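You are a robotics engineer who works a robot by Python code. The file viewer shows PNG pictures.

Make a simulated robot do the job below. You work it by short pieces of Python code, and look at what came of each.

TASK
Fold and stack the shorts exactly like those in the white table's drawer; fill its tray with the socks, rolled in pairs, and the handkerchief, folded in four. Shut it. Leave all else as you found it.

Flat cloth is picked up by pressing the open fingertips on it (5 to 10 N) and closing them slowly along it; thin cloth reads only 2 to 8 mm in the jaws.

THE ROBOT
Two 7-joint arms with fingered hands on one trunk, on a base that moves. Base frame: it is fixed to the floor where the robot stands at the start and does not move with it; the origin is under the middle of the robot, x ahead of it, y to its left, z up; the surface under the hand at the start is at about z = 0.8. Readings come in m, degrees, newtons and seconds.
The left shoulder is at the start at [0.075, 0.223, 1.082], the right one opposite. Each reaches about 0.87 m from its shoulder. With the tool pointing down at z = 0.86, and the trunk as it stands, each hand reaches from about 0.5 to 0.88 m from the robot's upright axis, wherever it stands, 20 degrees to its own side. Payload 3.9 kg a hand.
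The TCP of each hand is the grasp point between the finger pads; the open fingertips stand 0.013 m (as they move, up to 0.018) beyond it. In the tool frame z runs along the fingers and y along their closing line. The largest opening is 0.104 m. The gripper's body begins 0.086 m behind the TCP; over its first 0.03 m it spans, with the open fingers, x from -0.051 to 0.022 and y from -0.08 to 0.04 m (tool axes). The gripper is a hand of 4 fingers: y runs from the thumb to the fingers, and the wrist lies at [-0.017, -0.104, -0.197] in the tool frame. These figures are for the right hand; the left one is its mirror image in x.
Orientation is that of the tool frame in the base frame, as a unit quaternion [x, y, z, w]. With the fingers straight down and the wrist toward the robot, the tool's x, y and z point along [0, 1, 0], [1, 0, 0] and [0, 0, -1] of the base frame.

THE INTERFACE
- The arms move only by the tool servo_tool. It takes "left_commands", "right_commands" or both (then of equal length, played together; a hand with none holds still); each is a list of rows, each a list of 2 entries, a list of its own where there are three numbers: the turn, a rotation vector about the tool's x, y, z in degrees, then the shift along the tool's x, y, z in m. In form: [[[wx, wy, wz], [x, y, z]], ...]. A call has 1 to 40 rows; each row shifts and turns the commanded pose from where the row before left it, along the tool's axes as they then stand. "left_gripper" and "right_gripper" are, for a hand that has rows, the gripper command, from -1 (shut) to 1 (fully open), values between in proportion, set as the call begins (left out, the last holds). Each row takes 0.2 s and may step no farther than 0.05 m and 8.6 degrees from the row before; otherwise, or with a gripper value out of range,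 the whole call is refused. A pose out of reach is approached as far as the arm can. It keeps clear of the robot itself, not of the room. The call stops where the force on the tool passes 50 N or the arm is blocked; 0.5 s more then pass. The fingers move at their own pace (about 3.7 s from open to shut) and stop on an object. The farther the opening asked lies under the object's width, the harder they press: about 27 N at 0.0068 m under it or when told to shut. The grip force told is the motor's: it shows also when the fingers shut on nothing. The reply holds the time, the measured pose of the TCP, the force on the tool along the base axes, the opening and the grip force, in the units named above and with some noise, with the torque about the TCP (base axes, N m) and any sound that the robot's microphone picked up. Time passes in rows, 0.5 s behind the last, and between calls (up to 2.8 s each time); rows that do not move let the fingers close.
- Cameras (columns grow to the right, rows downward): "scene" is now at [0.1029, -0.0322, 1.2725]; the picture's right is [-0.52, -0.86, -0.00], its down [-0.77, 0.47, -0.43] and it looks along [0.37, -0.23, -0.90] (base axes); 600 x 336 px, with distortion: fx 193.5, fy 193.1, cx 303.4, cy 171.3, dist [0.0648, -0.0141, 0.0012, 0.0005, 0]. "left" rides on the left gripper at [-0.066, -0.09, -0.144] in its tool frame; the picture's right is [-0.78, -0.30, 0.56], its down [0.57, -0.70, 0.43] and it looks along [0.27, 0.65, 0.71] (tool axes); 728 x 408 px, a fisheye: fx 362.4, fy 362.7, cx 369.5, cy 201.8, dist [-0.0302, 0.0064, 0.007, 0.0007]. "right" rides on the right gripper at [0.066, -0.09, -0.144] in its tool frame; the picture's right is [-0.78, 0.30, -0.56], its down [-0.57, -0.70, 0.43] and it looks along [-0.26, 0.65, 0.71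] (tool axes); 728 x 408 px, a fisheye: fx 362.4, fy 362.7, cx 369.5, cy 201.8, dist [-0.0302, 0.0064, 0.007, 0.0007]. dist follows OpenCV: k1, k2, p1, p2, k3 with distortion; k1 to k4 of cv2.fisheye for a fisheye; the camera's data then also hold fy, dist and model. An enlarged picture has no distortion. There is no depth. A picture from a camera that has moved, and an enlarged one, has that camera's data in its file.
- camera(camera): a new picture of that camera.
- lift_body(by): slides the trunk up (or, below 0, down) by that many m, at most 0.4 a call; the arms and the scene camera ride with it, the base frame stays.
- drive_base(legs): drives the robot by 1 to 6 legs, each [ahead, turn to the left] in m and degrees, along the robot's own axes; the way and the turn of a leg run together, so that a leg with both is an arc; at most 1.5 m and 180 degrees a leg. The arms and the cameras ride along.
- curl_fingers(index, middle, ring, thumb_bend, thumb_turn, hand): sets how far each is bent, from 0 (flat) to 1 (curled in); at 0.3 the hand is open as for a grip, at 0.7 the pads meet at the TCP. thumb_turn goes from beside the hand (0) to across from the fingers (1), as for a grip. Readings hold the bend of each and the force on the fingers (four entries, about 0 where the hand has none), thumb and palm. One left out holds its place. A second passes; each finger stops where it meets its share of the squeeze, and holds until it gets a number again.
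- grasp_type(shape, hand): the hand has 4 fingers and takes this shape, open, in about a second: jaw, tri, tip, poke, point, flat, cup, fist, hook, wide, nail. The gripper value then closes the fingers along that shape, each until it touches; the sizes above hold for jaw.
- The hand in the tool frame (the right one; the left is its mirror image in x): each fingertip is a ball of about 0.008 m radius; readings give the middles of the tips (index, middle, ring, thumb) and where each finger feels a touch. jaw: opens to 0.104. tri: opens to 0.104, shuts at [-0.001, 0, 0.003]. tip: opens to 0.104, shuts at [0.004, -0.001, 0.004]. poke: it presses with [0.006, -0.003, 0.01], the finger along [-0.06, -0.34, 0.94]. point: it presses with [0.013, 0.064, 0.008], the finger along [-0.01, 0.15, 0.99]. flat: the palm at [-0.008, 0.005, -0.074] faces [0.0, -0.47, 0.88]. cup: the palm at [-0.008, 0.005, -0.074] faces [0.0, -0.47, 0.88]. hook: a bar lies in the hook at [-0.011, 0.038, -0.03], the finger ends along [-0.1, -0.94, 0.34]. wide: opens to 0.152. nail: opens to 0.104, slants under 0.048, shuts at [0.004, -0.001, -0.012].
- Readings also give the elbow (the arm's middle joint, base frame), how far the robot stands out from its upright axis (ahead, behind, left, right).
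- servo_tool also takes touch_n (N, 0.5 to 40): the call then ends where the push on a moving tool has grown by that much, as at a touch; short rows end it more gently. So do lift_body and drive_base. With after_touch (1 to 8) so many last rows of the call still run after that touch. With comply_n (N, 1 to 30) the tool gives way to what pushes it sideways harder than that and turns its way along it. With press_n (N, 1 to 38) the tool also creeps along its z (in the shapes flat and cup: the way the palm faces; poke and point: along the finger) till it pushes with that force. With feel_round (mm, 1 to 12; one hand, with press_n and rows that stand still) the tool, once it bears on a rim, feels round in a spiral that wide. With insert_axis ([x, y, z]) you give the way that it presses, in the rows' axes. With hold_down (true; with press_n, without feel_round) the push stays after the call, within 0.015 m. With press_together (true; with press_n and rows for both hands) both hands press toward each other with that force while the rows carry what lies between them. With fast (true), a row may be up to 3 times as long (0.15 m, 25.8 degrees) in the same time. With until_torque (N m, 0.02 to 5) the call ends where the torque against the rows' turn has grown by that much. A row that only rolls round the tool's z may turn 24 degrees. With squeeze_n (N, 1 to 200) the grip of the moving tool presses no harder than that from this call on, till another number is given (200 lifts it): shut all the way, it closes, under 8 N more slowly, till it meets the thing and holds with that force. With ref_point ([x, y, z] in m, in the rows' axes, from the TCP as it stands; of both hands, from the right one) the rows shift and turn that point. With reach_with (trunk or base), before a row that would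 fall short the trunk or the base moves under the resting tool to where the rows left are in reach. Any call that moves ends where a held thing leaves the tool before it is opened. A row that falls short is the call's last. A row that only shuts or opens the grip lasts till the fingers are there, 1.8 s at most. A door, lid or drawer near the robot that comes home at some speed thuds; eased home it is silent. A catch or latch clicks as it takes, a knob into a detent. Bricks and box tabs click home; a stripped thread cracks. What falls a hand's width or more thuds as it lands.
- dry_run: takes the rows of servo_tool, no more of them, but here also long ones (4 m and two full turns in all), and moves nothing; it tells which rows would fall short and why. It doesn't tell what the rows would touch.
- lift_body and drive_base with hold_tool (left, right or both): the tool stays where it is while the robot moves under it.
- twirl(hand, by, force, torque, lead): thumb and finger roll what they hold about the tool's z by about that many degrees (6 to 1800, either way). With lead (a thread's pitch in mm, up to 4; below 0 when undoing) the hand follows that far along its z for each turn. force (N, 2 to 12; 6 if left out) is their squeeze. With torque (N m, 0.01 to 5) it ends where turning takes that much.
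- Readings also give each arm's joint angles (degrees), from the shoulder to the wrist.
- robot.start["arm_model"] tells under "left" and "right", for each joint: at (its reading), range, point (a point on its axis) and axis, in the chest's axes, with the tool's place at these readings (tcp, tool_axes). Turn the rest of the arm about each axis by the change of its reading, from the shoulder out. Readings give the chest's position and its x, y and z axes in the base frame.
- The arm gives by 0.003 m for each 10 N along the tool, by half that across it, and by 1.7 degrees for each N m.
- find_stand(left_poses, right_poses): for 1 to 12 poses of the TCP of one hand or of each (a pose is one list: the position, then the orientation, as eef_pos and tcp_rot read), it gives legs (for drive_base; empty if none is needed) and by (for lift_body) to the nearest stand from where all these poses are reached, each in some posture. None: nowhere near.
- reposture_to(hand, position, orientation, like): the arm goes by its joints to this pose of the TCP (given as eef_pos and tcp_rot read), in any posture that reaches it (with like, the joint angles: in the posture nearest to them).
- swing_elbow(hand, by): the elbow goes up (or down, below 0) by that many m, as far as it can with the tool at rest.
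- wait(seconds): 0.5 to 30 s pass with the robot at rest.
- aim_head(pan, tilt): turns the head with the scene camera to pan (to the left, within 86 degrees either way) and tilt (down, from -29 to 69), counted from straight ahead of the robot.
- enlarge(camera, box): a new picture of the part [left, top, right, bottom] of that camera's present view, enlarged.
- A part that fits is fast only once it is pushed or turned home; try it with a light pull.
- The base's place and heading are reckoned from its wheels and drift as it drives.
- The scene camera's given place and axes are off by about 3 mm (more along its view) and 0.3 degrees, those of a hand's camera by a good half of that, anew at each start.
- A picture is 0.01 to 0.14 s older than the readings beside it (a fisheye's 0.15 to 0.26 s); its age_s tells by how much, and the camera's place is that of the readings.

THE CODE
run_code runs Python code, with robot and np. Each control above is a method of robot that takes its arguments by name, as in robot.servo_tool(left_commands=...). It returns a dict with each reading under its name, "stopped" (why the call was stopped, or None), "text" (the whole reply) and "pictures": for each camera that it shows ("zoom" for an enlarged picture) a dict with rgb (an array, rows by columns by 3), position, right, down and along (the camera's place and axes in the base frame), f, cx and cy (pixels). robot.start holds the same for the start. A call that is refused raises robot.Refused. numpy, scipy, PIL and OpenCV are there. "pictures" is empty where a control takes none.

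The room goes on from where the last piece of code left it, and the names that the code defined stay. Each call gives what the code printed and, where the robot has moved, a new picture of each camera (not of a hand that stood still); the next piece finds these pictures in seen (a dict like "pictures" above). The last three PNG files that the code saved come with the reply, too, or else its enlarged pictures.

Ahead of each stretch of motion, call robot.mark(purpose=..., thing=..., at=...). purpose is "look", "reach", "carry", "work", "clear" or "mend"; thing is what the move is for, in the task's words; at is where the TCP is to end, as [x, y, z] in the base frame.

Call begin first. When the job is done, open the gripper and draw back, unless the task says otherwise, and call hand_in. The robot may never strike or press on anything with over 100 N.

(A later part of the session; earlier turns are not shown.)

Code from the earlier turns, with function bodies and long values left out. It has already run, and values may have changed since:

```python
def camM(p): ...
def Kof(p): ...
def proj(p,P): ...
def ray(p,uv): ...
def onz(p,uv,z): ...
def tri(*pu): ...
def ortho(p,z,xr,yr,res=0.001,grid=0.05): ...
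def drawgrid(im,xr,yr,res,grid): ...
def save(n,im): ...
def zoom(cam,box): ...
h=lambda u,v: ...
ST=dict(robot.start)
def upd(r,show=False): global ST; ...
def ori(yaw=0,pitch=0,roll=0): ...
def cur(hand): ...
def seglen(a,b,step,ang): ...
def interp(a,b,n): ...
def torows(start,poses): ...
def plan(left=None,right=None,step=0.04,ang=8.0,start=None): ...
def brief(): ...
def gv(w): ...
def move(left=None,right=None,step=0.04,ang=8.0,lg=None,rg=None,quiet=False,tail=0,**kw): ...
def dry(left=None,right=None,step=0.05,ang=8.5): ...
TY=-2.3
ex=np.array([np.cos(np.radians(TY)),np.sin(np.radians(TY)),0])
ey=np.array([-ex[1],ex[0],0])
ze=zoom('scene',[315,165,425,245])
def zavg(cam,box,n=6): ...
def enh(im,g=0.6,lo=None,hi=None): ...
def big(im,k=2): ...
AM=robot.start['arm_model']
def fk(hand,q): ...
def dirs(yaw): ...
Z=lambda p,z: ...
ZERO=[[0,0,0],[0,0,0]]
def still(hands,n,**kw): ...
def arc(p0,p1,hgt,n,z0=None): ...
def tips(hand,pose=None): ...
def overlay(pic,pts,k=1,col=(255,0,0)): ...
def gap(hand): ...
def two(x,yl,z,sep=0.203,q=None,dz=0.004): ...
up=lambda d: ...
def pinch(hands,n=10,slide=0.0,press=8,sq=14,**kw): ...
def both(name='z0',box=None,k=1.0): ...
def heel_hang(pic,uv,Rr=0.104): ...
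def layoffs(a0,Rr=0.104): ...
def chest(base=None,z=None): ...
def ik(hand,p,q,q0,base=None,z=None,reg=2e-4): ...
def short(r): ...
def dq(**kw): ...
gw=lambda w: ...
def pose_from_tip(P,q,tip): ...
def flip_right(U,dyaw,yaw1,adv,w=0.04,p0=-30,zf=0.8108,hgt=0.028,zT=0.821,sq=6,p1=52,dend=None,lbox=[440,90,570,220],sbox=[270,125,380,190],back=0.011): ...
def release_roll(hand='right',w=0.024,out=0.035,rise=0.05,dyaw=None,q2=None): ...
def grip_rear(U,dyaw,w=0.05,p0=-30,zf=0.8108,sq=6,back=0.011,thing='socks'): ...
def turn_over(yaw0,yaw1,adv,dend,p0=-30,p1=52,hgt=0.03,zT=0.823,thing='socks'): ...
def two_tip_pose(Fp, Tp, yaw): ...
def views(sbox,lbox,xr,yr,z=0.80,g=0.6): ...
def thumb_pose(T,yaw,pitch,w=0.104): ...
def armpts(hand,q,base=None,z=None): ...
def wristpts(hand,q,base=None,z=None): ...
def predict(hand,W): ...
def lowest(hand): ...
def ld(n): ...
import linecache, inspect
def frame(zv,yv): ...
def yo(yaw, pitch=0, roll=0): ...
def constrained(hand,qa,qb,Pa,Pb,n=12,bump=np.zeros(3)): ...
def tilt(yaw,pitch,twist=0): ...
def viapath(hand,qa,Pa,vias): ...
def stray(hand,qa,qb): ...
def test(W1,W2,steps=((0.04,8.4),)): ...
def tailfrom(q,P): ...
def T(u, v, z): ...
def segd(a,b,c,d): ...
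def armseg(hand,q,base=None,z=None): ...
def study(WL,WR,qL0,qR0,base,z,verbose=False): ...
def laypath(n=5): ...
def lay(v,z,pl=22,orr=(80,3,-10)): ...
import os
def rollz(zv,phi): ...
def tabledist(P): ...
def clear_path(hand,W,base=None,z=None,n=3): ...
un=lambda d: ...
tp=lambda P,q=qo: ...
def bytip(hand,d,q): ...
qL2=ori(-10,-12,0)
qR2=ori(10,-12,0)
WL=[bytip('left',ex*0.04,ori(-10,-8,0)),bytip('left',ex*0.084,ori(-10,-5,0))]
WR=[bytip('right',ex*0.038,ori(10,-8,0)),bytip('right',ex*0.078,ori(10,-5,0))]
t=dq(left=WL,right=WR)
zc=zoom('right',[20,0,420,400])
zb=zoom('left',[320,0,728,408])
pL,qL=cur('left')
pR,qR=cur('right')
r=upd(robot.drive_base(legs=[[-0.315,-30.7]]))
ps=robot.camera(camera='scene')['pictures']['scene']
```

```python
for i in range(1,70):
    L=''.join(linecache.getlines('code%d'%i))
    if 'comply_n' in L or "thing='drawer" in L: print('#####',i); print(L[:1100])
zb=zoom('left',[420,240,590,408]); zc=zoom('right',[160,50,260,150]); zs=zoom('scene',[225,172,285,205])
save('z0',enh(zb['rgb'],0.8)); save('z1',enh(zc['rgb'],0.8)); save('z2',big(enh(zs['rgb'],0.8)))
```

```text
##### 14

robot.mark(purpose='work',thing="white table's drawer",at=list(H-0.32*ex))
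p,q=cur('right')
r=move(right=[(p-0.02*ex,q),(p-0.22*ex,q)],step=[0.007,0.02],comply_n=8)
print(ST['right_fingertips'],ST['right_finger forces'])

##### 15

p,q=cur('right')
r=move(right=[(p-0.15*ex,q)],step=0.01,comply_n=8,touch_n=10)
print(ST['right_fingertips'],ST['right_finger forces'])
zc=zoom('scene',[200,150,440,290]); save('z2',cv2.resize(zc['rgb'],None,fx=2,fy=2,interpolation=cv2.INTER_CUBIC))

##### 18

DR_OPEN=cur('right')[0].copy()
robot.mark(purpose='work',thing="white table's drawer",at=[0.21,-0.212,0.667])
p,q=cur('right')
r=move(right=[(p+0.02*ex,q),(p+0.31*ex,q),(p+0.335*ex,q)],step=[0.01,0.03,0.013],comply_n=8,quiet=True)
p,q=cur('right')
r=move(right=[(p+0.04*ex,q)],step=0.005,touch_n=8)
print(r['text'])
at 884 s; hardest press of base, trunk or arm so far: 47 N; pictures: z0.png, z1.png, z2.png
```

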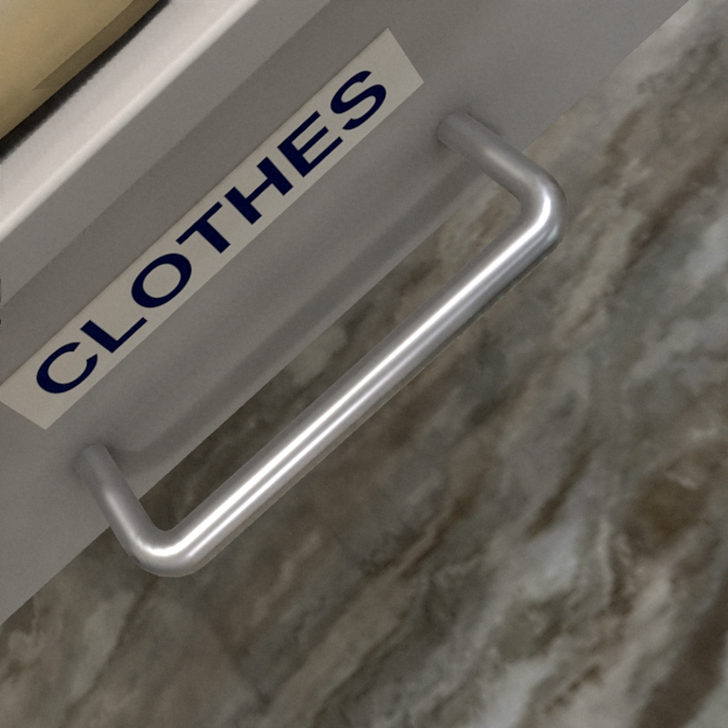

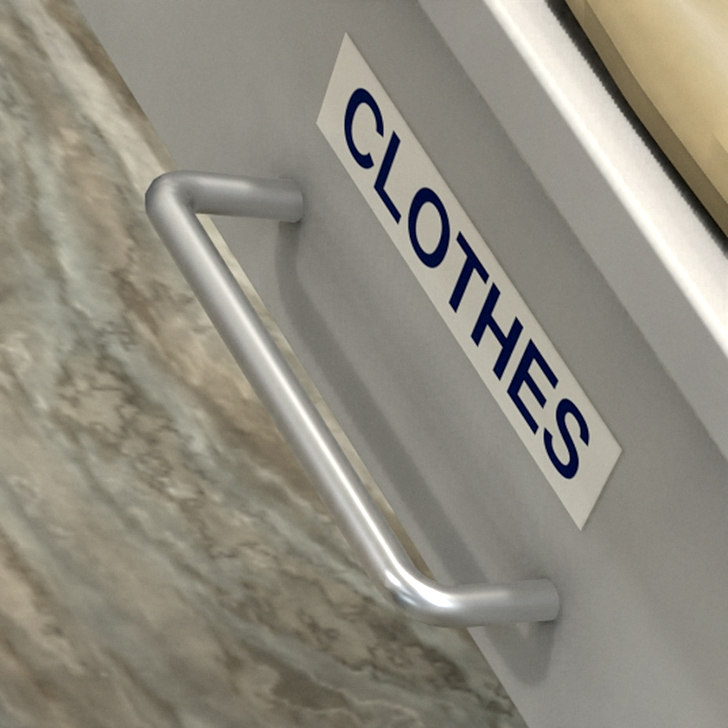

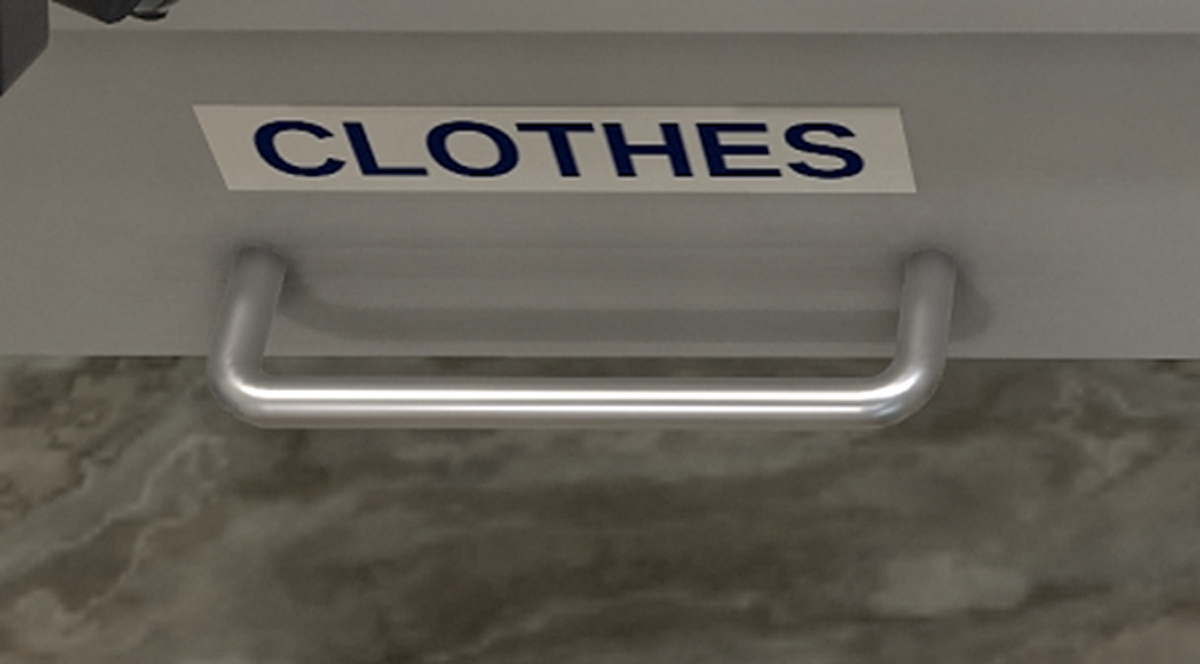

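```python
a=tri((zb,(168,553)),(zc,(170,195)),(zs,h(242,392))); b=tri((zb,(545,215)),(zc,(412,595)),(zs,h(912,393))); print(a,b)
print(tri((zb,(168,553)),(zc,(170,195))),tri((zb,(545,215)),(zc,(412,595))))
print('label',tri((zb,(47,429)),(zc,(317,124)),(zs,h(229,189))),tri((zb,(423,81)),(zc,(581,529)),(zs,h(916,192))))
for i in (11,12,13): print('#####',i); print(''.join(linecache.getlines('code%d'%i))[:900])
```

```text
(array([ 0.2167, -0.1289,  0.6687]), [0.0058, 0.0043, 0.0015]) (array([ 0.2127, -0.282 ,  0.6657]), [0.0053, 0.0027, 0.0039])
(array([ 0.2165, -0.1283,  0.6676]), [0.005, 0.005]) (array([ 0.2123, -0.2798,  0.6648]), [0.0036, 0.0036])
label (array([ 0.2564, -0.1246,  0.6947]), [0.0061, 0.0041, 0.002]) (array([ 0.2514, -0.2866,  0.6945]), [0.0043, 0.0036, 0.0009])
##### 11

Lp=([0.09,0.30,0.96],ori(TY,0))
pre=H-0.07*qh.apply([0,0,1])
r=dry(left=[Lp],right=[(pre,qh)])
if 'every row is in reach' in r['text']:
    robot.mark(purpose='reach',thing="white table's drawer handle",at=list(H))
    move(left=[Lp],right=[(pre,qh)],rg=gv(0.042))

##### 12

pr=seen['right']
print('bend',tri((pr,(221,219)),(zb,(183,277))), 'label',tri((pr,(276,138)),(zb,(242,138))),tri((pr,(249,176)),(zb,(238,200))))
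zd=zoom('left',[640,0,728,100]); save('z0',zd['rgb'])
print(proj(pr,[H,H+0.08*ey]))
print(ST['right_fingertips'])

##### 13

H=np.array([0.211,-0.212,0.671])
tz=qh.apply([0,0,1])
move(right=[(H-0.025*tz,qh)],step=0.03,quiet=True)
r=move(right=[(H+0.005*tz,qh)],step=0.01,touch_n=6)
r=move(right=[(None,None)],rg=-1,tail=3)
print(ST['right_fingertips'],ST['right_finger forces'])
at 884 s; hardest press of base, trunk or arm so far: 47 N; pictures: none, as the robot has not moved
```

```python
H=np.array([0.212,-0.207,0.667]); qh=ori(TY,50); tz=qh.apply([0,0,1]); pre=H-0.06*tz
W=[((0.145,-0.197,0.80),ori(-6,35,0)),(pre,qh)]
t=dq(left=W+[(H,qh),(H-0.37*ex,qh)]); print(t[:300])
robot.mark(purpose='reach',thing='drawer',at=H.tolist())
r=move(left=W,step=0.035,ang=7,tail=1)
zb2=zoom('left',[330,130,600,400]); save('z0',overlay(dict(zb2,rgb=enh(zb2['rgb'],0.8)),[H,H-0.04*ey,H+0.04*ey,H-0.08*ey,H-0.08*ey+0.04*ex]))
```

```text
every row is in reach
  >> ["left joints allow a turn about the tool's z of: [150.0, -150.0]", 'hardest press of base, trunk or arm so far: 47 N', 'stops so far: 1']
left [ 0.1673 -0.2049  0.7058] F [-0.7, 0.2, -0.1] w 0.0426 gf 0.1 elb [-0.193, -0.0401, 1.0299] q [32.0, 42.9, -93.0, 59.0, -68.9, -63.2, 159.7]
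right [ 0.0497 -0.5887  0.9369] F [-0.1, 0.5, -0.3] w 0.0687 gf 0.0 elb [-0.326, -0.8991, 1.093] q [7.4, 65.9, -31.8, 136.4, 33.4, -50.2, 33.4]
t 886.9 base [-0.4298, -0.4195, -2.3] chest z 1.2203
at 887 s; hardest press of base, trunk or arm so far: 47 N; pictures: scene, left, z0.png
```

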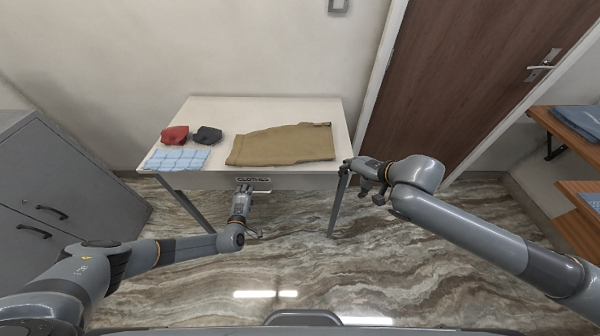

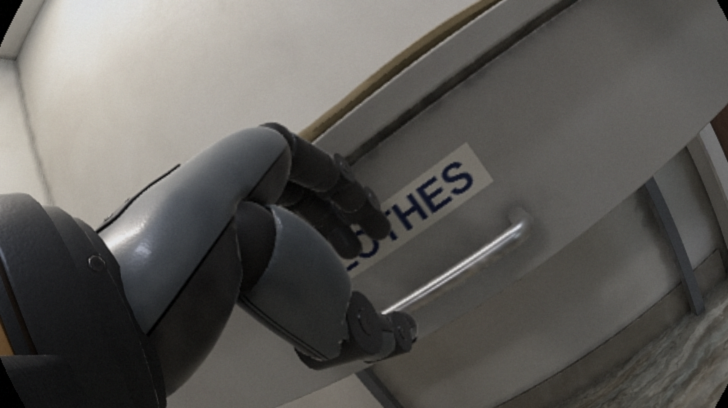

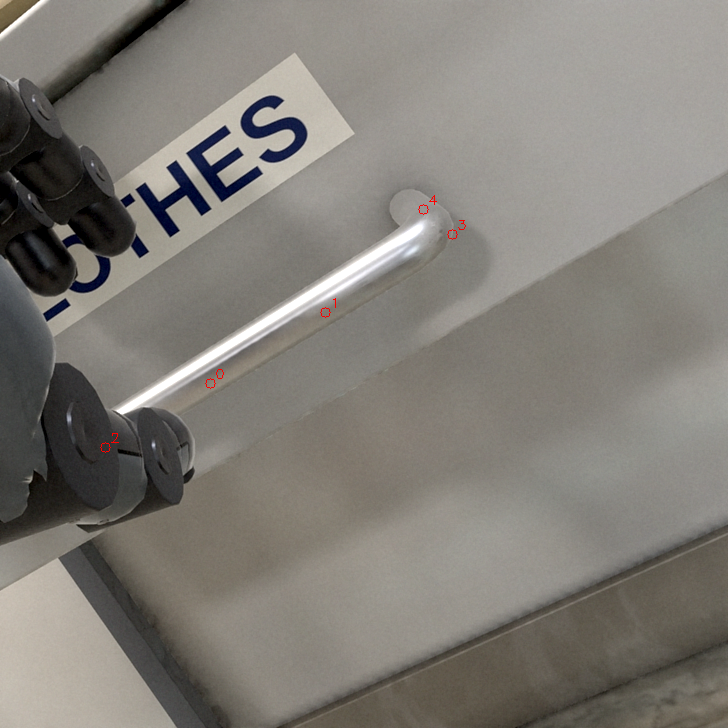

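```python
b=tri((zb,(545,215)),(zb2,(430,228))); print(b)
H=np.array([0.2115,-0.207,0.6695])
move(left=[(H-0.025*tz,qh)],step=0.03,quiet=True)
r=move(left=[(H+0.005*tz,qh)],step=0.01,touch_n=6,quiet=True)
r=still(['left'],6,left_gripper=-1,squeeze_n=200); brief(); print(ST['left_fingertips'],ST['left_finger forces'])
p,q=cur('left'); DR0=p.copy()
if ST['left_gripper_width']>0.004 or min(gap('left'))>0.02:
    robot.mark(purpose='work',thing="white table's drawer",at=(p-0.36*ex).round(3).tolist())
    r=move(left=[(p-0.02*ex,q),(p-0.30*ex,q)],step=[0.007,0.025],comply_n=8)
    p,q=cur('left'); print(ST['left_finger forces'])
    if not r['stopped']:
        r=move(left=[(p-(0.362-(DR0-p)@ex)*ex,q)],step=0.01,comply_n=8,touch_n=10)
    print('pulled',(DR0-cur('left')[0])@ex,r['stopped'])
```

```text
(array([ 0.2054, -0.2801,  0.672 ]), [0.0029, 0.0029])
  >> ["left joints allow a turn about the tool's z of: [150.0, -140.0]", 'hardest press of base, trunk or arm so far: 47 N', 'stops so far: 1']
  >> ['left_touch: [-, [0.0115, 0.047, -0.0007], -, -]', 'left hand out of reach, approached as far as the arm can: row 4 (row 4: joint 7 at its end (1 is at the shoulder); short by 0.005 m and 0.0 degrees)', "left joints allow a turn about the tool's z of: [150.0, 0.0]", 'hardest press of base, trunk or arm so far: 47 N', 'stops so far: 1']
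  >> ['left_mean force: [0.09, -0.19, 0.24]', 'left_touch: [[-0.0077, 0.0055, -0.0111], -, [0.0295, 0.0033, -0.008], [-0.0001, -0.0049, -0.0073]]', 'right_mean force: [0.21, 0.4, -0.25]', 'hardest press of base, trunk or arm so far: 47 N', 'stops so far: 1']
left [ 0.2131 -0.2074  0.6675] F [2.4, -0.8, 0.1] w 0.0 gf 27.4 elb [-0.1901, -0.1071, 0.993] q [30.2, 27.6, -79.9, 31.0, -86.5, -53.7, 173.2]
right [ 0.0509 -0.589   0.9365] F [0.2, 0.4, -0.4] w 0.0687 gf 0.1 elb [-0.326, -0.9, 1.0931] q [7.4, 65.9, -31.8, 136.4, 33.5, -50.2, 33.4]
t 892.3 base [-0.4297, -0.4195, -2.3] chest z 1.2202
[[-0.0071, 0.0031, 0.0042], [0.0112, 0.0, 0.0029], [0.0299, 0.0021, -0.0007], [-0.0008, -0.0072, 0.0025]] [18.5, 0.1, 3.7, 0.0, 27.1, 0.0]
at 892 s; hardest press of base, trunk or arm so far: 47 N; pictures: scene, left
```

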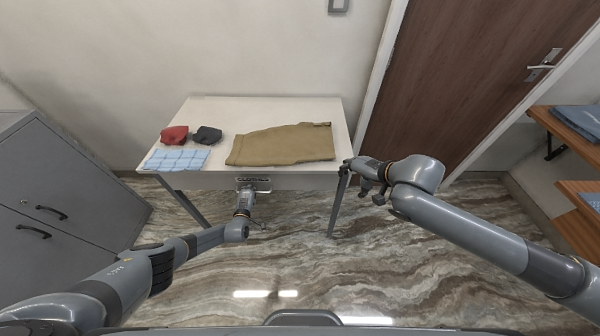

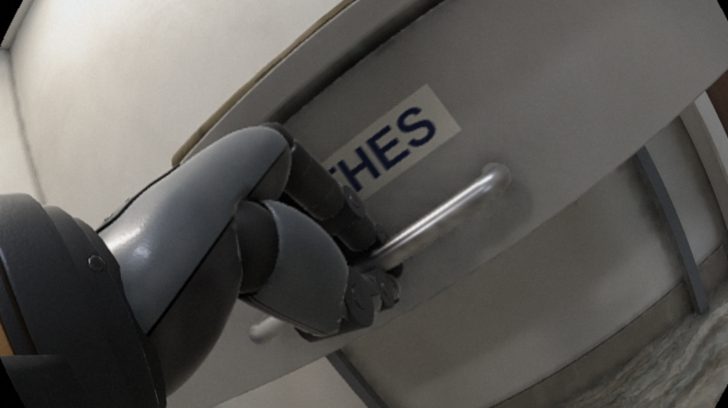

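```python
p,q=cur('left'); DR0=p.copy()
c=plan(left=[(p-0.02*ex,q),(p-0.362*ex,q)],step=[0.007,0.025]); print(robot.dry_run(**c)['text'][:120])
robot.mark(purpose='work',thing="white table's drawer",at=(p-0.36*ex).round(3).tolist())
r=move(left=[(p-0.02*ex,q),(p-0.30*ex,q)],step=[0.007,0.025],comply_n=8)
p,q=cur('left'); print(ST['left_finger forces'],(DR0-p)@ex)
if not r['stopped'] and (DR0-p)@ex>0.28:
    r=move(left=[(p-(0.366-(DR0-p)@ex)*ex,q)],step=0.01,comply_n=8,touch_n=10)
print('pulled',(DR0-cur('left')[0])@ex,r['stopped'],ST['left_fingertips'])
ps=robot.camera(camera='scene')['pictures']['scene']; save('z0',big(enh(ps['rgb'],0.8)))
```

```text
every row is in reach
left fingertips at the last pose, as now bent (base frame): [[-0.145, -0.2, 0.669], [-0.148, -0.18
  >> ['left_touch: [[-0.0082, 0.0058, -0.0113], -, [0.029, 0.0027, -0.0085], [-0.0005, -0.0051, -0.0067]]', "left joints allow a turn about the tool's z of: [310.0, -40.0]", 'hardest press of base, trunk or arm so far: 47 N', 'stops so far: 1']
left [-0.0816 -0.1974  0.6661] F [10.4, -6.3, -2.9] w 0.0 gf 27.1 elb [-0.342, 0.0009, 1.007] q [0.0, 48.6, -81.2, 73.5, -91.6, -78.5, 155.7]
right [ 0.0512 -0.5891  0.9361] F [0.0, 0.3, -0.4] w 0.0687 gf 0.0 elb [-0.326, -0.9, 1.0931] q [7.4, 65.9, -31.8, 136.4, 33.5, -50.2, 33.4]
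t 895.8 base [-0.4298, -0.4195, -2.3] chest z 1.2202
[19.4, 0.0, 4.2, 0.0, 26.7, 0.0] 0.29486390616555286
STOPPED: stopped in row 8 (left hand): the force on the tool changed by as much as was asked; the commanded pose now lies on the row's line, as far along as the tool got
  >> ['left_touch: [[-0.0086, 0.0065, -0.0113], -, [0.0298, 0.0043, -0.008], [0.0, -0.0048, -0.0072]]', "left joints allow a turn about the tool's z of: [120.0, -30.0]", 'hardest press of base, trunk or arm so far: 47 N', 'stops so far: 1', "stopped in row 8 (left hand): the force on the tool changed by as much as was asked; the commanded pose now lies on the row's line, as far along as the tool got"]
left [-0.1451 -0.1951  0.6656] F [5.3, -3.1, 0.0] w 0.0 gf 27.3 elb [-0.3701, 0.003, 1.008] q [-5.4, 48.8, -82.9, 73.8, -94.8, -84.2, 156.0]
right [ 0.0499 -0.5881  0.9369] F [0.3, 0.8, -0.5] w 0.0687 gf 0.1 elb [-0.3259, -0.8988, 1.0929] q [7.4, 65.9, -31.8, 136.4, 33.4, -50.2, 33.4]
t 899.4 base [-0.43, -0.4195, -2.3] chest z 1.2201
pulled 0.35840505337814504 stopped in row 8 (left hand): the force on the tool changed by as much as was asked; the commanded pose now lies on the row's line, as far along as the tool got [[-0.0073, 0.0034, 0.0036], [0.0112, 0.0, 0.0029], [0.0299, 0.0021, -0.0007], [-0.0001, -0.0068, 0.0007]]
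at 899 s; hardest press of base, trunk or arm so far: 47 N; pictures: scene, left, z0.png
```

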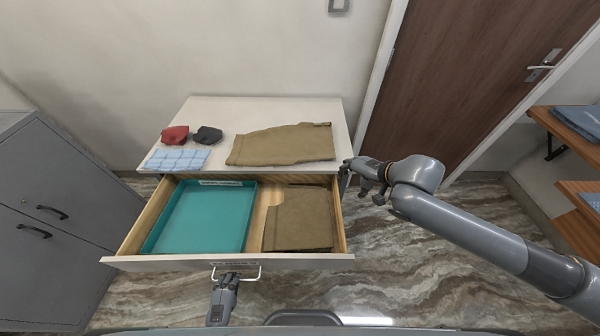

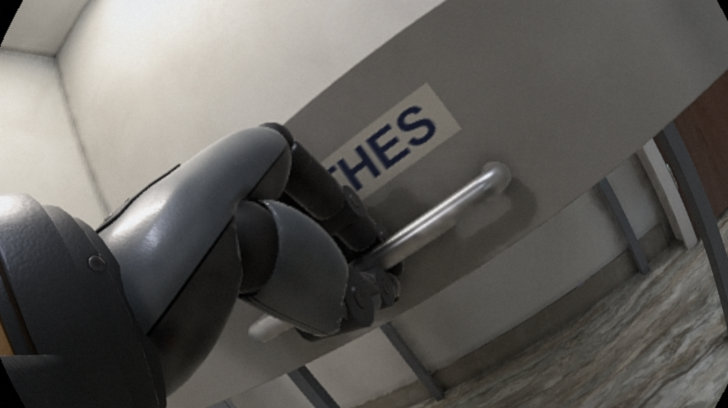

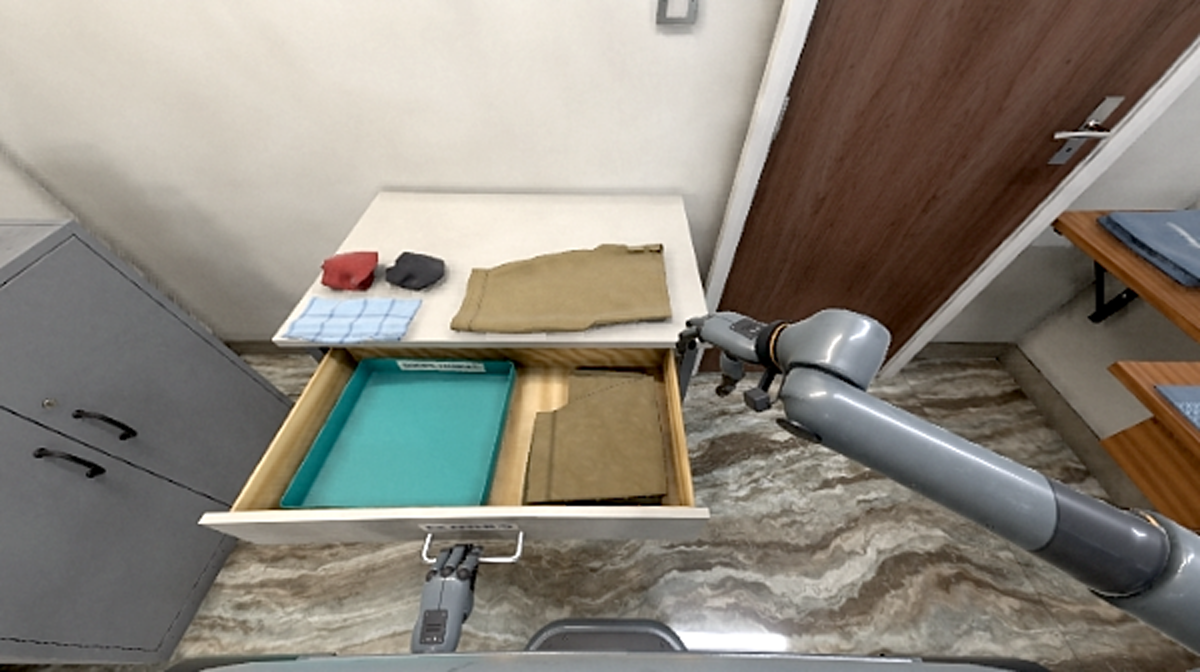

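```python
zs=zoom('scene',[235,165,375,268]); save('z0',big(enh(zs['rgb'],0.8)))
zc=zoom('right',[40,100,340,400]); save('z1',enh(zc['rgb'],0.8))
zt=zoom('scene',[100,165,270,268]); save('z2',big(enh(zt['rgb'],0.8)))
```

```text
at 899 s; hardest press of base, trunk or arm so far: 47 N; pictures: z0.png, z1.png, z2.png
```

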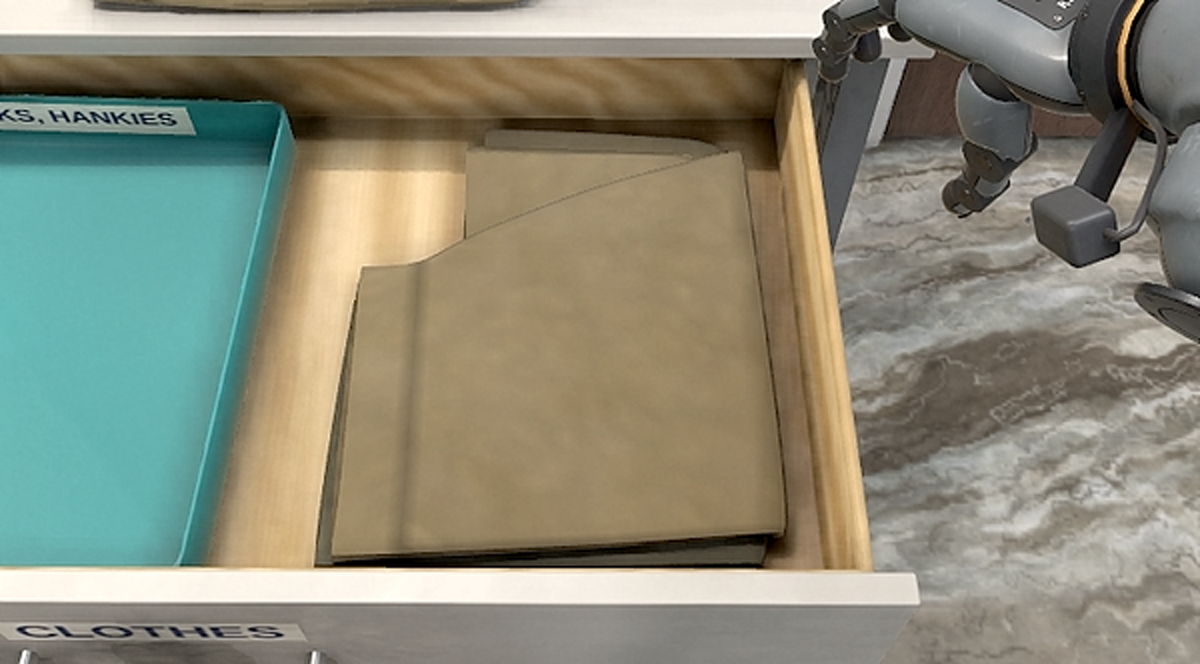

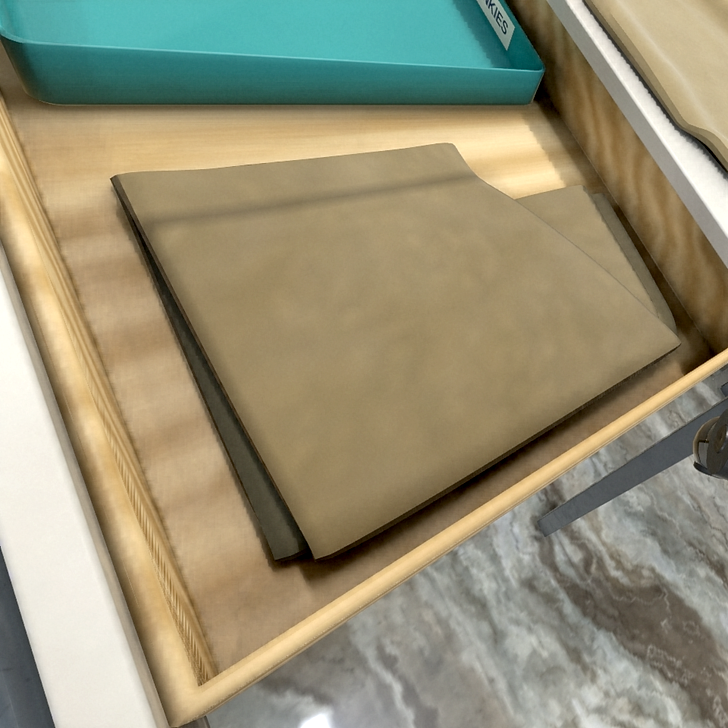

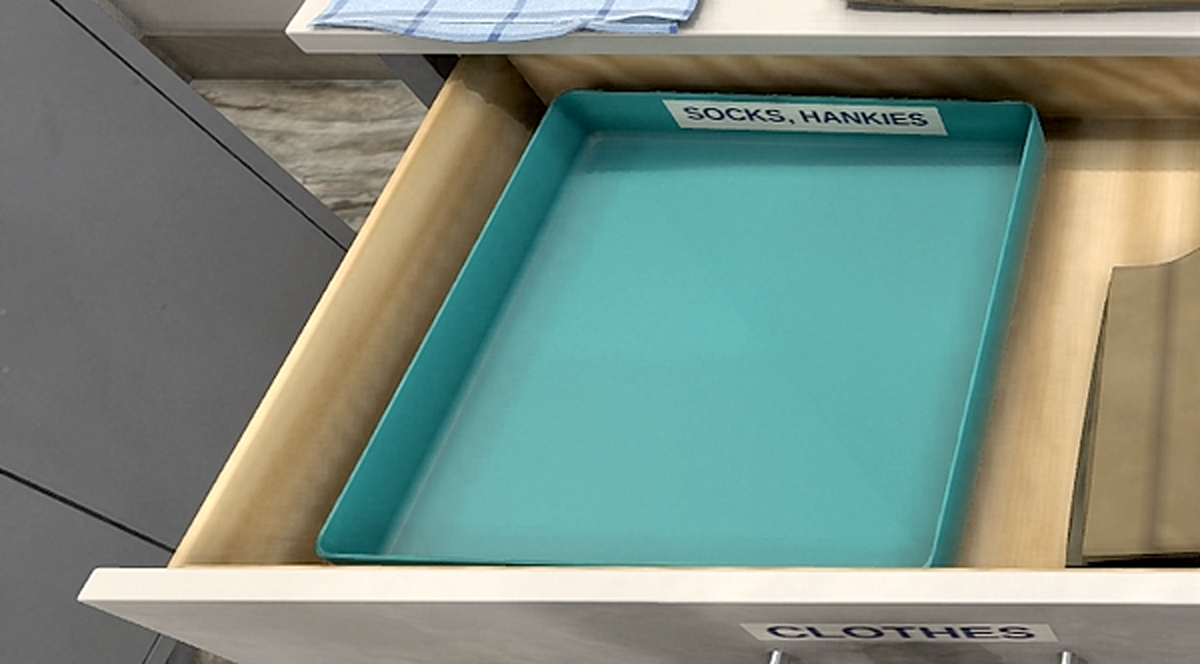

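```python
F={'waist-front':((332,554),(121,175),(431,597)),'waist-back':((361,266),(452,143),(283,274)),'fold-back':((740,152),(680,343),(630,54)),'fold-front':((783,529),(317,556),(904,438)),
   'hem-back':((468,150),(582,186),(326,114)),'hem2-back':((487,130),(601,194),(333,93)),'low-front':((766,560),(275,559),None)}
SK={}
for k,(a,b,c_) in F.items():
    X,e=tri((zs,h(*a)),(zc,b)); SK[k]=X; s=''
    if c_: X2,e2=tri((zs,h(*a)),(ze,h(*c_))); s=f'| old+new scene {X2.round(3)} {e2}'
    print(k,X.round(3),e,s)
print('wall top front-right',tri((zs,h(866,571)),(zc,(190,712))))
print('tray back-right rim',tri((zs,h(285,107)),(zc,(543,68))),'front-right rim',tri((zt,h(932,564)),(zc,(12,36))))
print('floor back-right',tri((zs,h(775,120)),(ze,h(630,18))))
print('front panel top right',tri((zs,h(917,574)),(ze,h(1155,409))),tri((zs,h(919,604)),(ze,h(1178,436))))
```

```text
waist-front [-0.055 -0.278  0.669] [0.0004, 0.0004] | old+new scene [-0.061 -0.28   0.68 ] [0.0021, 0.0021]
waist-back [ 0.136 -0.279  0.669] [0.0004, 0.0004] | old+new scene [ 0.124 -0.283  0.685] [0.0022, 0.0022]
fold-back [ 0.228 -0.549  0.662] [0.001, 0.001] | old+new scene [ 0.209 -0.545  0.684] [0.0014, 0.0014]
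fold-front [-0.053 -0.543  0.676] [0.0017, 0.0017] | old+new scene [-0.057 -0.541  0.684] [0.0027, 0.0027]
hem-back [ 0.236 -0.349  0.663] [0.0008, 0.0008] | old+new scene [ 0.22  -0.351  0.683] [0.0003, 0.0003]
hem2-back [ 0.254 -0.362  0.661] [0.0, 0.0] | old+new scene [ 0.239 -0.364  0.678] [0.0017, 0.0017]
low-front [-0.067 -0.533  0.665] [0.001, 0.001] 
wall top front-right (array([-0.101 , -0.5737,  0.7481]), [0.0033, 0.0033])
tray back-right rim (array([ 0.2466, -0.2215,  0.7065]), [0.0006, 0.0006]) front-right rim (array([-0.0706, -0.2026,  0.7065]), [0.001, 0.001])
floor back-right (array([ 0.254 , -0.5789,  0.6603]), [0.0016, 0.0016])
front panel top right (array([-0.1113, -0.59  ,  0.7754]), [0.0016, 0.0016]) (array([-0.1261, -0.5875,  0.778 ]), [0.0014, 0.0014])
at 899 s; hardest press of base, trunk or arm so far: 47 N; pictures: none, as the robot has not moved
```

```python
import json
fs=[f for f in sorted(os.listdir('pics'),key=lambda s:(int(s.split('_')[0]) if s.split('_')[0].isdigit() else 0)) if f.endswith('_left.json')]
cand=[]
for f in fs[-45:]:
    j=json.load(open('pics/'+f)); 
    al=np.array(j.get('along',[0,0,0])); 
    if al[0]<-0.3: cand.append(f); print(f,np.round(j['position'],2),al.round(2))
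print(j.keys())
```

```text
937_left.json [ 0.46 -0.29  1.54] [-0.48 -0.46 -0.75]
941_left.json [ 0.46 -0.29  1.54] [-0.48 -0.46 -0.75]
dict_keys(['position', 'right', 'down', 'along', 'f', 'cx', 'cy', 'fy', 'dist', 'model', 'age_s'])
at 899 s; hardest press of base, trunk or arm so far: 47 N; pictures: none, as the robot has not moved
```

```python
import inspect, linecache
p=robot.camera(camera='scene')['pictures']['scene']
save('a_scene.png',big(p['rgb']) if False else p['rgb'])
brief()
```

```text
left [-0.1451 -0.1951  0.6656] F [5.3, -3.1, 0.0] w 0.0 gf 27.3 elb [-0.3701, 0.003, 1.008] q [-5.4, 48.8, -82.9, 73.8, -94.8, -84.2, 156.0]
right [ 0.0499 -0.5881  0.9369] F [0.3, 0.8, -0.5] w 0.0687 gf 0.1 elb [-0.3259, -0.8988, 1.0929] q [7.4, 65.9, -31.8, 136.4, 33.4, -50.2, 33.4]
t 899.4 base [-0.43, -0.4195, -2.3] chest z 1.2201
at 899 s; hardest press of base, trunk or arm so far: 47 N; pictures: a_scene.png.png
```

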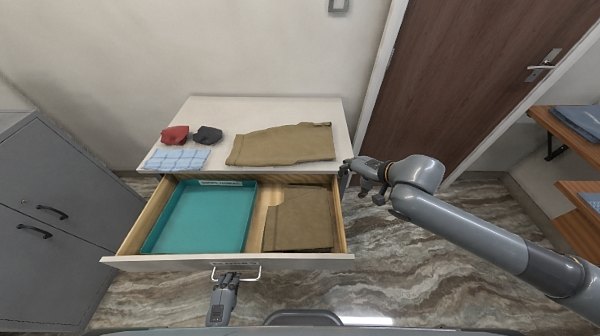

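```python
z1=zoom('scene',[200,100,380,280]); save('a1',z1['rgb'])
z2=zoom('scene',[100,100,280,280]); save('a2',z2['rgb'])
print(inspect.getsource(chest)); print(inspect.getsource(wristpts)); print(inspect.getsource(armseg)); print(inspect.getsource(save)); print(SK)
print(robot.start['text'][:3000])
```

```text
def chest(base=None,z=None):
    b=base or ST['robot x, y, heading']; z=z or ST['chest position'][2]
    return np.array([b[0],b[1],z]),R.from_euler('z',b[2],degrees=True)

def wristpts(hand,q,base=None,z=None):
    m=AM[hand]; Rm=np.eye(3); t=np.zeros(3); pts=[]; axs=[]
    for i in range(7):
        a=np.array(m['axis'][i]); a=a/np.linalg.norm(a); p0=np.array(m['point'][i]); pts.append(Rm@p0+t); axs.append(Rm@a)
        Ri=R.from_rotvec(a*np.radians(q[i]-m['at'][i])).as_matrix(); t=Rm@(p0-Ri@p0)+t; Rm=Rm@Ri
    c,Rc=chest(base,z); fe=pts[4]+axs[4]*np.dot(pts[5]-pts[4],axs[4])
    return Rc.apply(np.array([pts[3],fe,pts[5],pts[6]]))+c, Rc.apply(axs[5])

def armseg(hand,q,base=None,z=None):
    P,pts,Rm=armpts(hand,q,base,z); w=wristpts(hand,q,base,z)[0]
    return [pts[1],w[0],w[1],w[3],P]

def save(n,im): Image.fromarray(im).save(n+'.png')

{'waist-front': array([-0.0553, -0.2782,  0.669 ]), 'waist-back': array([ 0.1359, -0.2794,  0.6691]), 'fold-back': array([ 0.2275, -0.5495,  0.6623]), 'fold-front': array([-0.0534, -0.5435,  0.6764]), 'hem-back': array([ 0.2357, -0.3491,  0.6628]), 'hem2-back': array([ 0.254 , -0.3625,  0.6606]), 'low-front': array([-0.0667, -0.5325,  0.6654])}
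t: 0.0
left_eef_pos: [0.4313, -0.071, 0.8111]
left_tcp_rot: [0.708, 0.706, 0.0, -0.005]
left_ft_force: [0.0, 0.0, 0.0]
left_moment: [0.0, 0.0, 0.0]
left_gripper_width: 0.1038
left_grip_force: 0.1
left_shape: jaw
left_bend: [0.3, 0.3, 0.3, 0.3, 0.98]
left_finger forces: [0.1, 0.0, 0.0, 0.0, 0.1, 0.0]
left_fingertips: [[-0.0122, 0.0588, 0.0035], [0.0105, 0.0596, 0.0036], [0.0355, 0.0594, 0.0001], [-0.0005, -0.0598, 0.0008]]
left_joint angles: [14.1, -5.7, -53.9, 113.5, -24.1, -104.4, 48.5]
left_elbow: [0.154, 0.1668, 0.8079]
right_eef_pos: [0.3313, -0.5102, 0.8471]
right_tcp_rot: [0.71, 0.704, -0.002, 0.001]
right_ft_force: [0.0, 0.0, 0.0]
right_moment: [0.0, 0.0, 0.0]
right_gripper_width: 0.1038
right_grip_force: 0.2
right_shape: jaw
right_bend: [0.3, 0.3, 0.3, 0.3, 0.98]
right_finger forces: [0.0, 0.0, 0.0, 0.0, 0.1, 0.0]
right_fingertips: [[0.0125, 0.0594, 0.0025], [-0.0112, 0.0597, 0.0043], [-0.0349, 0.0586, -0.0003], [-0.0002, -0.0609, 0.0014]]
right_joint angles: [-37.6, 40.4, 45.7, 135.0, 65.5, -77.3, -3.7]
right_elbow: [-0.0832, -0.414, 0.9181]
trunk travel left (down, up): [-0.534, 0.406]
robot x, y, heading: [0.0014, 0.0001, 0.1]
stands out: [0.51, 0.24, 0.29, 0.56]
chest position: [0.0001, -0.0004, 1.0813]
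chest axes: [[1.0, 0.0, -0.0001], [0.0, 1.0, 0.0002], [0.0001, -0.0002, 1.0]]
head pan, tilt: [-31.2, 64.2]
at 899 s; hardest press of base, trunk or arm so far: 47 N; pictures: a1.png, a2.png
```

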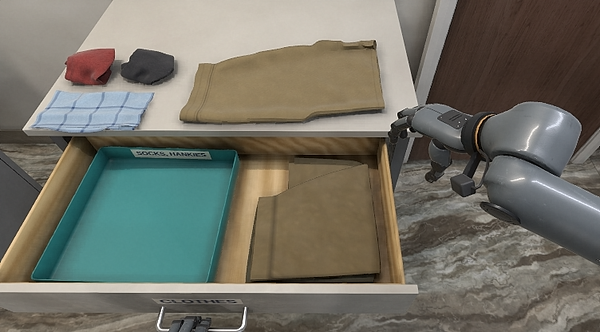

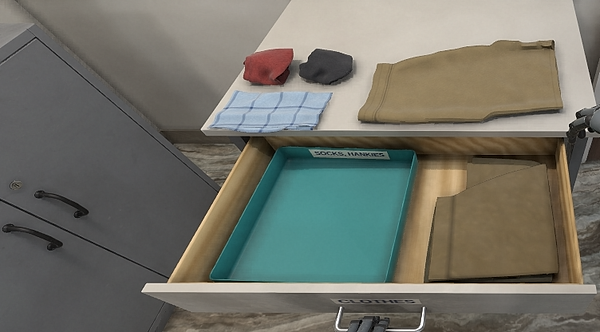

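```python
print(AM['left']['range']); print(AM['right']['range'])
def arc(b,d,a):
    th=np.radians(b[2]); a_=np.radians(a)
    ch=d if abs(a_)<1e-6 else 2*d/a_*np.sin(a_/2)
    return [b[0]+ch*np.cos(th+a_/2),b[1]+ch*np.sin(th+a_/2),b[2]+a]
B0=list(ST['robot x, y, heading'])
B1=arc(B0,0.18,20); print(B1)
YF=-0.392
pL=np.array([0.305,YF,0.816]); pR=np.array([0.455,YF-0.006,0.816])
oL=ori(-90+TY,0); oR=ori(90+TY,0)
rng=np.random.default_rng(0)
def sols(hand,p,q,base,z,n=30):
    lim=np.array(AM[hand]['range']); out=[]
    for i in range(n):
        q0=rng.uniform(lim[:,0]+5,lim[:,1]-5)
        x,e1,e2=ik(hand,p,q,q0,base,z)
        if e1<0.002 and e2<1:
            marg=np.min(np.minimum(x-lim[:,0],lim[:,1]-x)); out.append((round(marg),x.round(0),wristpts(hand,x,base,z)[0][:,2].round(2)))
    out.sort(key=lambda t:-t[0]); return out
for hand,p,q in (('left',pL,oL),('right',pR,oR)):
    print(hand)
    for s in sols(hand,p,q,B1,1.15)[:10]: print('  ',s)
```

```text
[[-66.0, 170.0], [-23.0, 147.0], [-147.0, 147.0], [2.0, 144.0], [-164.0, 164.0], [-115.0, 115.0], [-172.0, 172.0]]
[[-66.0, 170.0], [-23.0, 147.0], [-147.0, 147.0], [2.0, 144.0], [-164.0, 164.0], [-115.0, 115.0], [-172.0, 172.0]]
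[np.float64(-0.2525272579610375), np.float64(-0.39550474384594236), 17.7]
left
   (36, array([  87.,   13., -109.,   48.,  -24.,   51.,   92.]), array([1.13, 0.98, 1.01, 0.97]))
   (36, array([ 82.,  13., -98.,  46., -38.,  55.,  96.]), array([1.11, 0.98, 1.01, 0.97]))
   (30, array([ 61.,   7., -52.,  66.,  82., -73., -54.]), array([1.02, 1.04, 1.01, 0.97]))
   (29, array([ 60.,   6., -51.,  66.,  79., -74., -54.]), array([1.02, 1.04, 1.01, 0.97]))
   (25, array([ 56.,   2., -44.,  65.,  72., -79., -55.]), array([1.  , 1.04, 1.01, 0.97]))
   (23, array([  58.,   -0.,  -35.,   41., -109.,   78.,  102.]), array([1.01, 0.98, 1.01, 0.97]))
   (21, array([  57.,   -2.,  -30.,   41., -114.,   80.,  102.]), array([1.01, 0.98, 1.01, 0.97]))
   (15, array([ 51.,  -8., -29.,  63.,  55., -87., -60.]), array([0.98, 1.04, 1.01, 0.97]))
   (15, array([ 100.,    9., -132.,   55.,   11.,   46.,   77.]), array([1.18, 0.98, 1.01, 0.97]))
   (12, array([  52.,  -11.,   -9.,   44., -137.,   87.,   98.]), array([0.99, 0.98, 1.01, 0.97]))
right
   (54, array([ 58.,  50., -56.,  66., 105., -61., -55.]), array([1.08, 1.04, 1.01, 0.97]))
   (46, array([ 50.,  43., -38.,  66.,  90., -69., -53.]), array([1.04, 1.04, 1.01, 0.97]))
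   (46, array([  73.,   51., -101.,   48.,  -25.,   52.,   92.]), array([1.13, 0.98, 1.01, 0.97]))
   (41, array([ 58.,  47., -63.,  43., -61.,  62., 101.]), array([1.07, 0.98, 1.01, 0.97]))
   (40, array([ 56.,  45., -57.,  42., -66.,  64., 102.]), array([1.06, 0.98, 1.01, 0.97]))
   (39, array([ 52.,  42., -43.,  41., -79.,  69., 103.]), array([1.05, 0.98, 1.01, 0.97]))
   (37, array([ 72.,  53., -82.,  64., 127., -51., -61.]), array([1.14, 1.05, 1.01, 0.97]))
   (29, array([ 43.,  23.,  -6.,  64.,  59., -86., -59.]), array([0.98, 1.04, 1.01, 0.97]))
   (26, array([  82.,   51., -121.,   52.,   -5.,   48.,   84.]), array([1.16, 0.98, 1.01, 0.97]))
   (21, array([ 46.,  11.,  13.,  61.,  39., -94., -67.]), array([0.98, 1.05, 1.01, 0.97]))
at 899 s; hardest press of base, trunk or arm so far: 47 N; pictures: none, as the robot has not moved
```

```python
qL0=[61,7,-52,66,82,-73,-54]; qR0=[58,50,-56,66,105,-61,-55]
up=np.array([0,0,0.27])
print('pick+lift'); r1=study([(pL,oL),(pL+up/2,oL),(pL+up,oL)],[(pR,oR),(pR+up/2,oR),(pR+up,oR)],qL0,qR0,B1,1.15,True); print(r1)
for back in (0.22,0.27):
  B2=arc(B1,-back,0); dB=np.array([B2[0]-B1[0],B2[1]-B1[1],0]); print('B2',np.round(B2,3))
  for zc in (1.15,1.05):
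    WL=[(pL+up+dB,oL),(np.array([-0.01,-0.27,0.96]),oL),(np.array([-0.01,-0.39,0.81]),ori(-90+TY,4)),(np.array([0.0,-0.51,0.695]),ori(-90+TY,8))]
    WR=[(pR+up+dB,oR),(np.array([0.14,-0.276,0.96]),oR),(np.array([0.14,-0.396,0.81]),ori(90+TY,-9)),(np.array([0.15,-0.516,0.695]),ori(90+TY,-18))]
    print(zc,study(WL,WR,r1[2],r1[3],B2,zc,True))
zs=zoom('scene',[215,105,355,185]); 
save('a1',ortho(zs,0.803,(0.18,0.62),(-0.68,-0.05),res=0.0007))
```

```text
pick+lift
  L [ 61.   7. -52.  66.  82. -73. -53.] R [ 58.  50. -56.  66. 105. -60. -55.] d 0.15 lowL 0.97 lowR 0.97
  L [ 70.  11. -45.  75.  86. -83. -43.] R [ 66.  58. -53.  74. 108. -70. -45.] d 0.15 lowL 1.07 lowR 1.1
  L [ 83.  12. -38.  71.  93. -92. -37.] R [ 79.  59. -50.  70. 111. -82. -41.] d 0.15 lowL 1.14 lowR 1.19
(np.float64(0.0), np.float64(0.15), array([ 83.,  12., -38.,  71.,  93., -92., -37.]), array([ 79.,  59., -50.,  70., 111., -82., -41.]))
B2 [-0.462 -0.462 17.7  ]
  L [ 83.  12. -38.  71.  93. -92. -37.] R [ 79.  59. -50.  70. 111. -82. -41.] d 0.15 lowL 1.14 lowR 1.19
  L [ 47.  40. -30. 109.  95. -94. -44.] R [ 72.  45. -60.  90.  92. -60. -15.] d 0.15 lowL 1.03 lowR 1.11
  L [ 40.  26. -47. 102.  78. -76. -47.] R [ 59.  54. -67.  94.  87. -55. -23.] d 0.15 lowL 0.96 lowR 0.97
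  L [ 40.   6. -58.  76.  72. -61. -56.] R [ 51.  56. -73.  86.  85. -51. -35.] d 0.15 lowL 0.84 lowR 0.86
1.15 (np.float64(0.0), np.float64(0.15), array([ 40.,   6., -58.,  76.,  72., -61., -56.]), array([ 51.,  56., -73.,  86.,  85., -51., -35.]))
  L [ 97.  10. -32.  58.  98. -98. -37.] R [ 91.  55. -49.  57. 111. -92. -40.] d 0.15 lowL 1.11 lowR 1.14
  L [  57.   38.  -22.  107.  102. -103.  -36.] R [ 81.  46. -56.  87.  99. -68. -13.] d 0.15 lowL 0.96 lowR 1.08
  L [ 46.  27. -41. 109.  84. -84. -38.] R [ 66.  59. -63. 100.  94. -63. -19.] d 0.15 lowL 0.89 lowR 0.97
  L [ 44.  11. -54.  91.  73. -68. -44.] R [ 56.  65. -69.  97.  90. -59. -30.] d 0.15 lowL 0.84 lowR 0.86
1.05 (np.float64(0.0), np.float64(0.15), array([ 44.,  11., -54.,  91.,  73., -68., -44.]), array([ 56.,  65., -69.,  97.,  90., -59., -30.]))
B2 [-0.51  -0.478 17.7  ]
  L [ 83.  12. -38.  71.  93. -92. -37.] R [ 79.  59. -50.  70. 111. -82. -41.] d 0.15 lowL 1.14 lowR 1.19
  L [ 53.  37. -32.  96.  95. -95. -50.] R [ 77.  37. -61.  72.  97. -62. -25.] d 0.15 lowL 1.04 lowR 1.11
  L [ 46.  23. -46.  89.  82. -77. -54.] R [ 64.  46. -67.  78.  92. -57. -31.] d 0.15 lowL 0.96 lowR 0.97
  L [ 47.   1. -54.  60.  79. -62. -65.] R [ 55.  47. -72.  69.  91. -54. -44.] d 0.15 lowL 0.84 lowR 0.86
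1.15 (np.float64(0.0), np.float64(0.15), array([ 47.,   1., -54.,  60.,  79., -62., -65.]), array([ 55.,  47., -72.,  69.,  91., -54., -44.]))
  L [ 97.  10. -32.  58.  98. -98. -37.] R [ 91.  55. -49.  57. 111. -92. -40.] d 0.15 lowL 1.11 lowR 1.14
  L [  63.   36.  -26.   94.  100. -103.  -43.] R [ 85.  38. -57.  69. 101. -70. -23.] d 0.15 lowL 0.98 lowR 1.09
  L [ 52.  25. -40.  96.  86. -85. -45.] R [ 70.  51. -64.  84.  96. -65. -27.] d 0.15 lowL 0.91 lowR 0.97
  L [ 50.   8. -51.  78.  78. -69. -51.] R [ 61.  57. -69.  82.  93. -62. -37.] d 0.15 lowL 0.84 lowR 0.86
1.05 (np.float64(0.0), np.float64(0.15), array([ 50.,   8., -51.,  78.,  78., -69., -51.]), array([ 61.,  57., -69.,  82.,  93., -62., -37.]))
at 899 s; hardest press of base, trunk or arm so far: 47 N; pictures: a1.png
```

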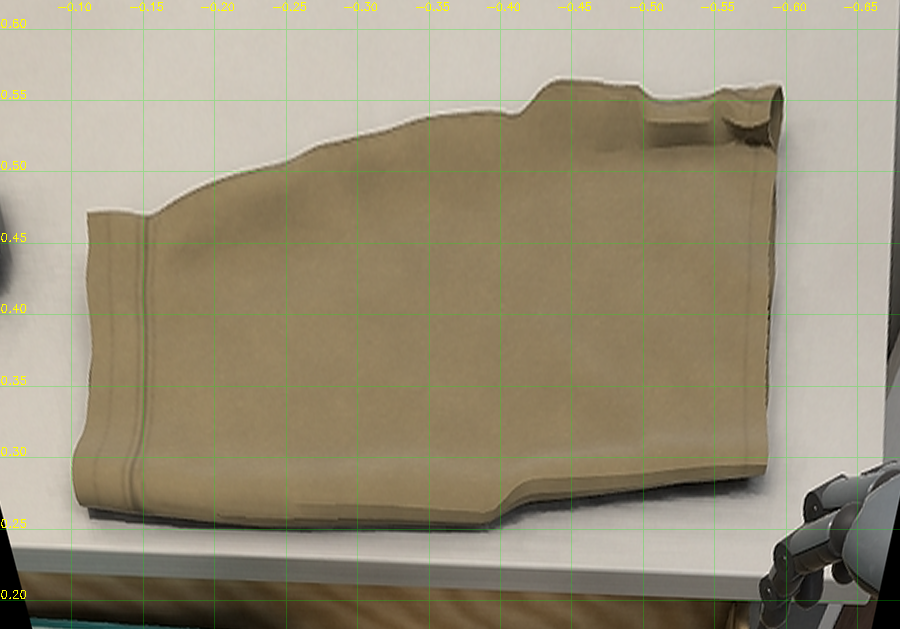

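```python
p,q=cur('left')
W=[(p+q.apply([0,0,-0.055]),q),(np.array([-0.175,-0.17,0.80]),ori(TY-5,42)),(np.array([-0.06,-0.22,0.95]),ori(-35,15))]
print(dq(left=W)); print(predict('left',W))
robot.mark(purpose='clear',thing='drawer handle',at=[-0.06,-0.22,0.95])
r=upd(robot.servo_tool(left_commands=[ZERO]*7,left_gripper=gv(0.042))); brief()
r=move(left=W[:1],step=0.02,touch_n=10)
print(r['stopped'])
```

```text
every row is in reach
(array([1.034, 0.719, 0.747, 0.745]), array([ 16., 123., -59., 142., -77., -12., 162.]))
left [-0.1455 -0.1954  0.6646] F [-4.5, 0.4, -1.4] w 0.0412 gf 0.1 elb [-0.3701, 0.0021, 1.007] q [-5.5, 48.5, -82.9, 73.5, -94.8, -84.4, 156.0]
right [ 0.0493 -0.5885  0.9367] F [0.1, 0.3, -0.2] w 0.0687 gf 0.1 elb [-0.3262, -0.8988, 1.0922] q [7.3, 65.8, -31.8, 136.4, 33.3, -50.2, 33.4]
t 903.2 base [-0.4298, -0.4195, -2.3] chest z 1.22
  >> ["left joints allow a turn about the tool's z of: [120.0, -30.0]", 'hardest press of base, trunk or arm so far: 47 N', 'stops so far: 1']
left [-0.1892 -0.192   0.703 ] F [-0.7, 0.4, 0.0] w 0.0423 gf 0.0 elb [-0.389, 0.0251, 1.0341] q [-10.0, 55.1, -84.1, 83.9, -96.7, -88.2, 152.1]
right [ 0.0497 -0.5885  0.9365] F [0.1, 0.3, -0.2] w 0.0687 gf 0.0 elb [-0.3262, -0.8988, 1.0922] q [7.3, 65.8, -31.8, 136.4, 33.3, -50.2, 33.4]
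t 905.9 base [-0.4298, -0.4195, -2.3] chest z 1.22
None
at 906 s; hardest press of base, trunk or arm so far: 47 N; pictures: scene, left
```

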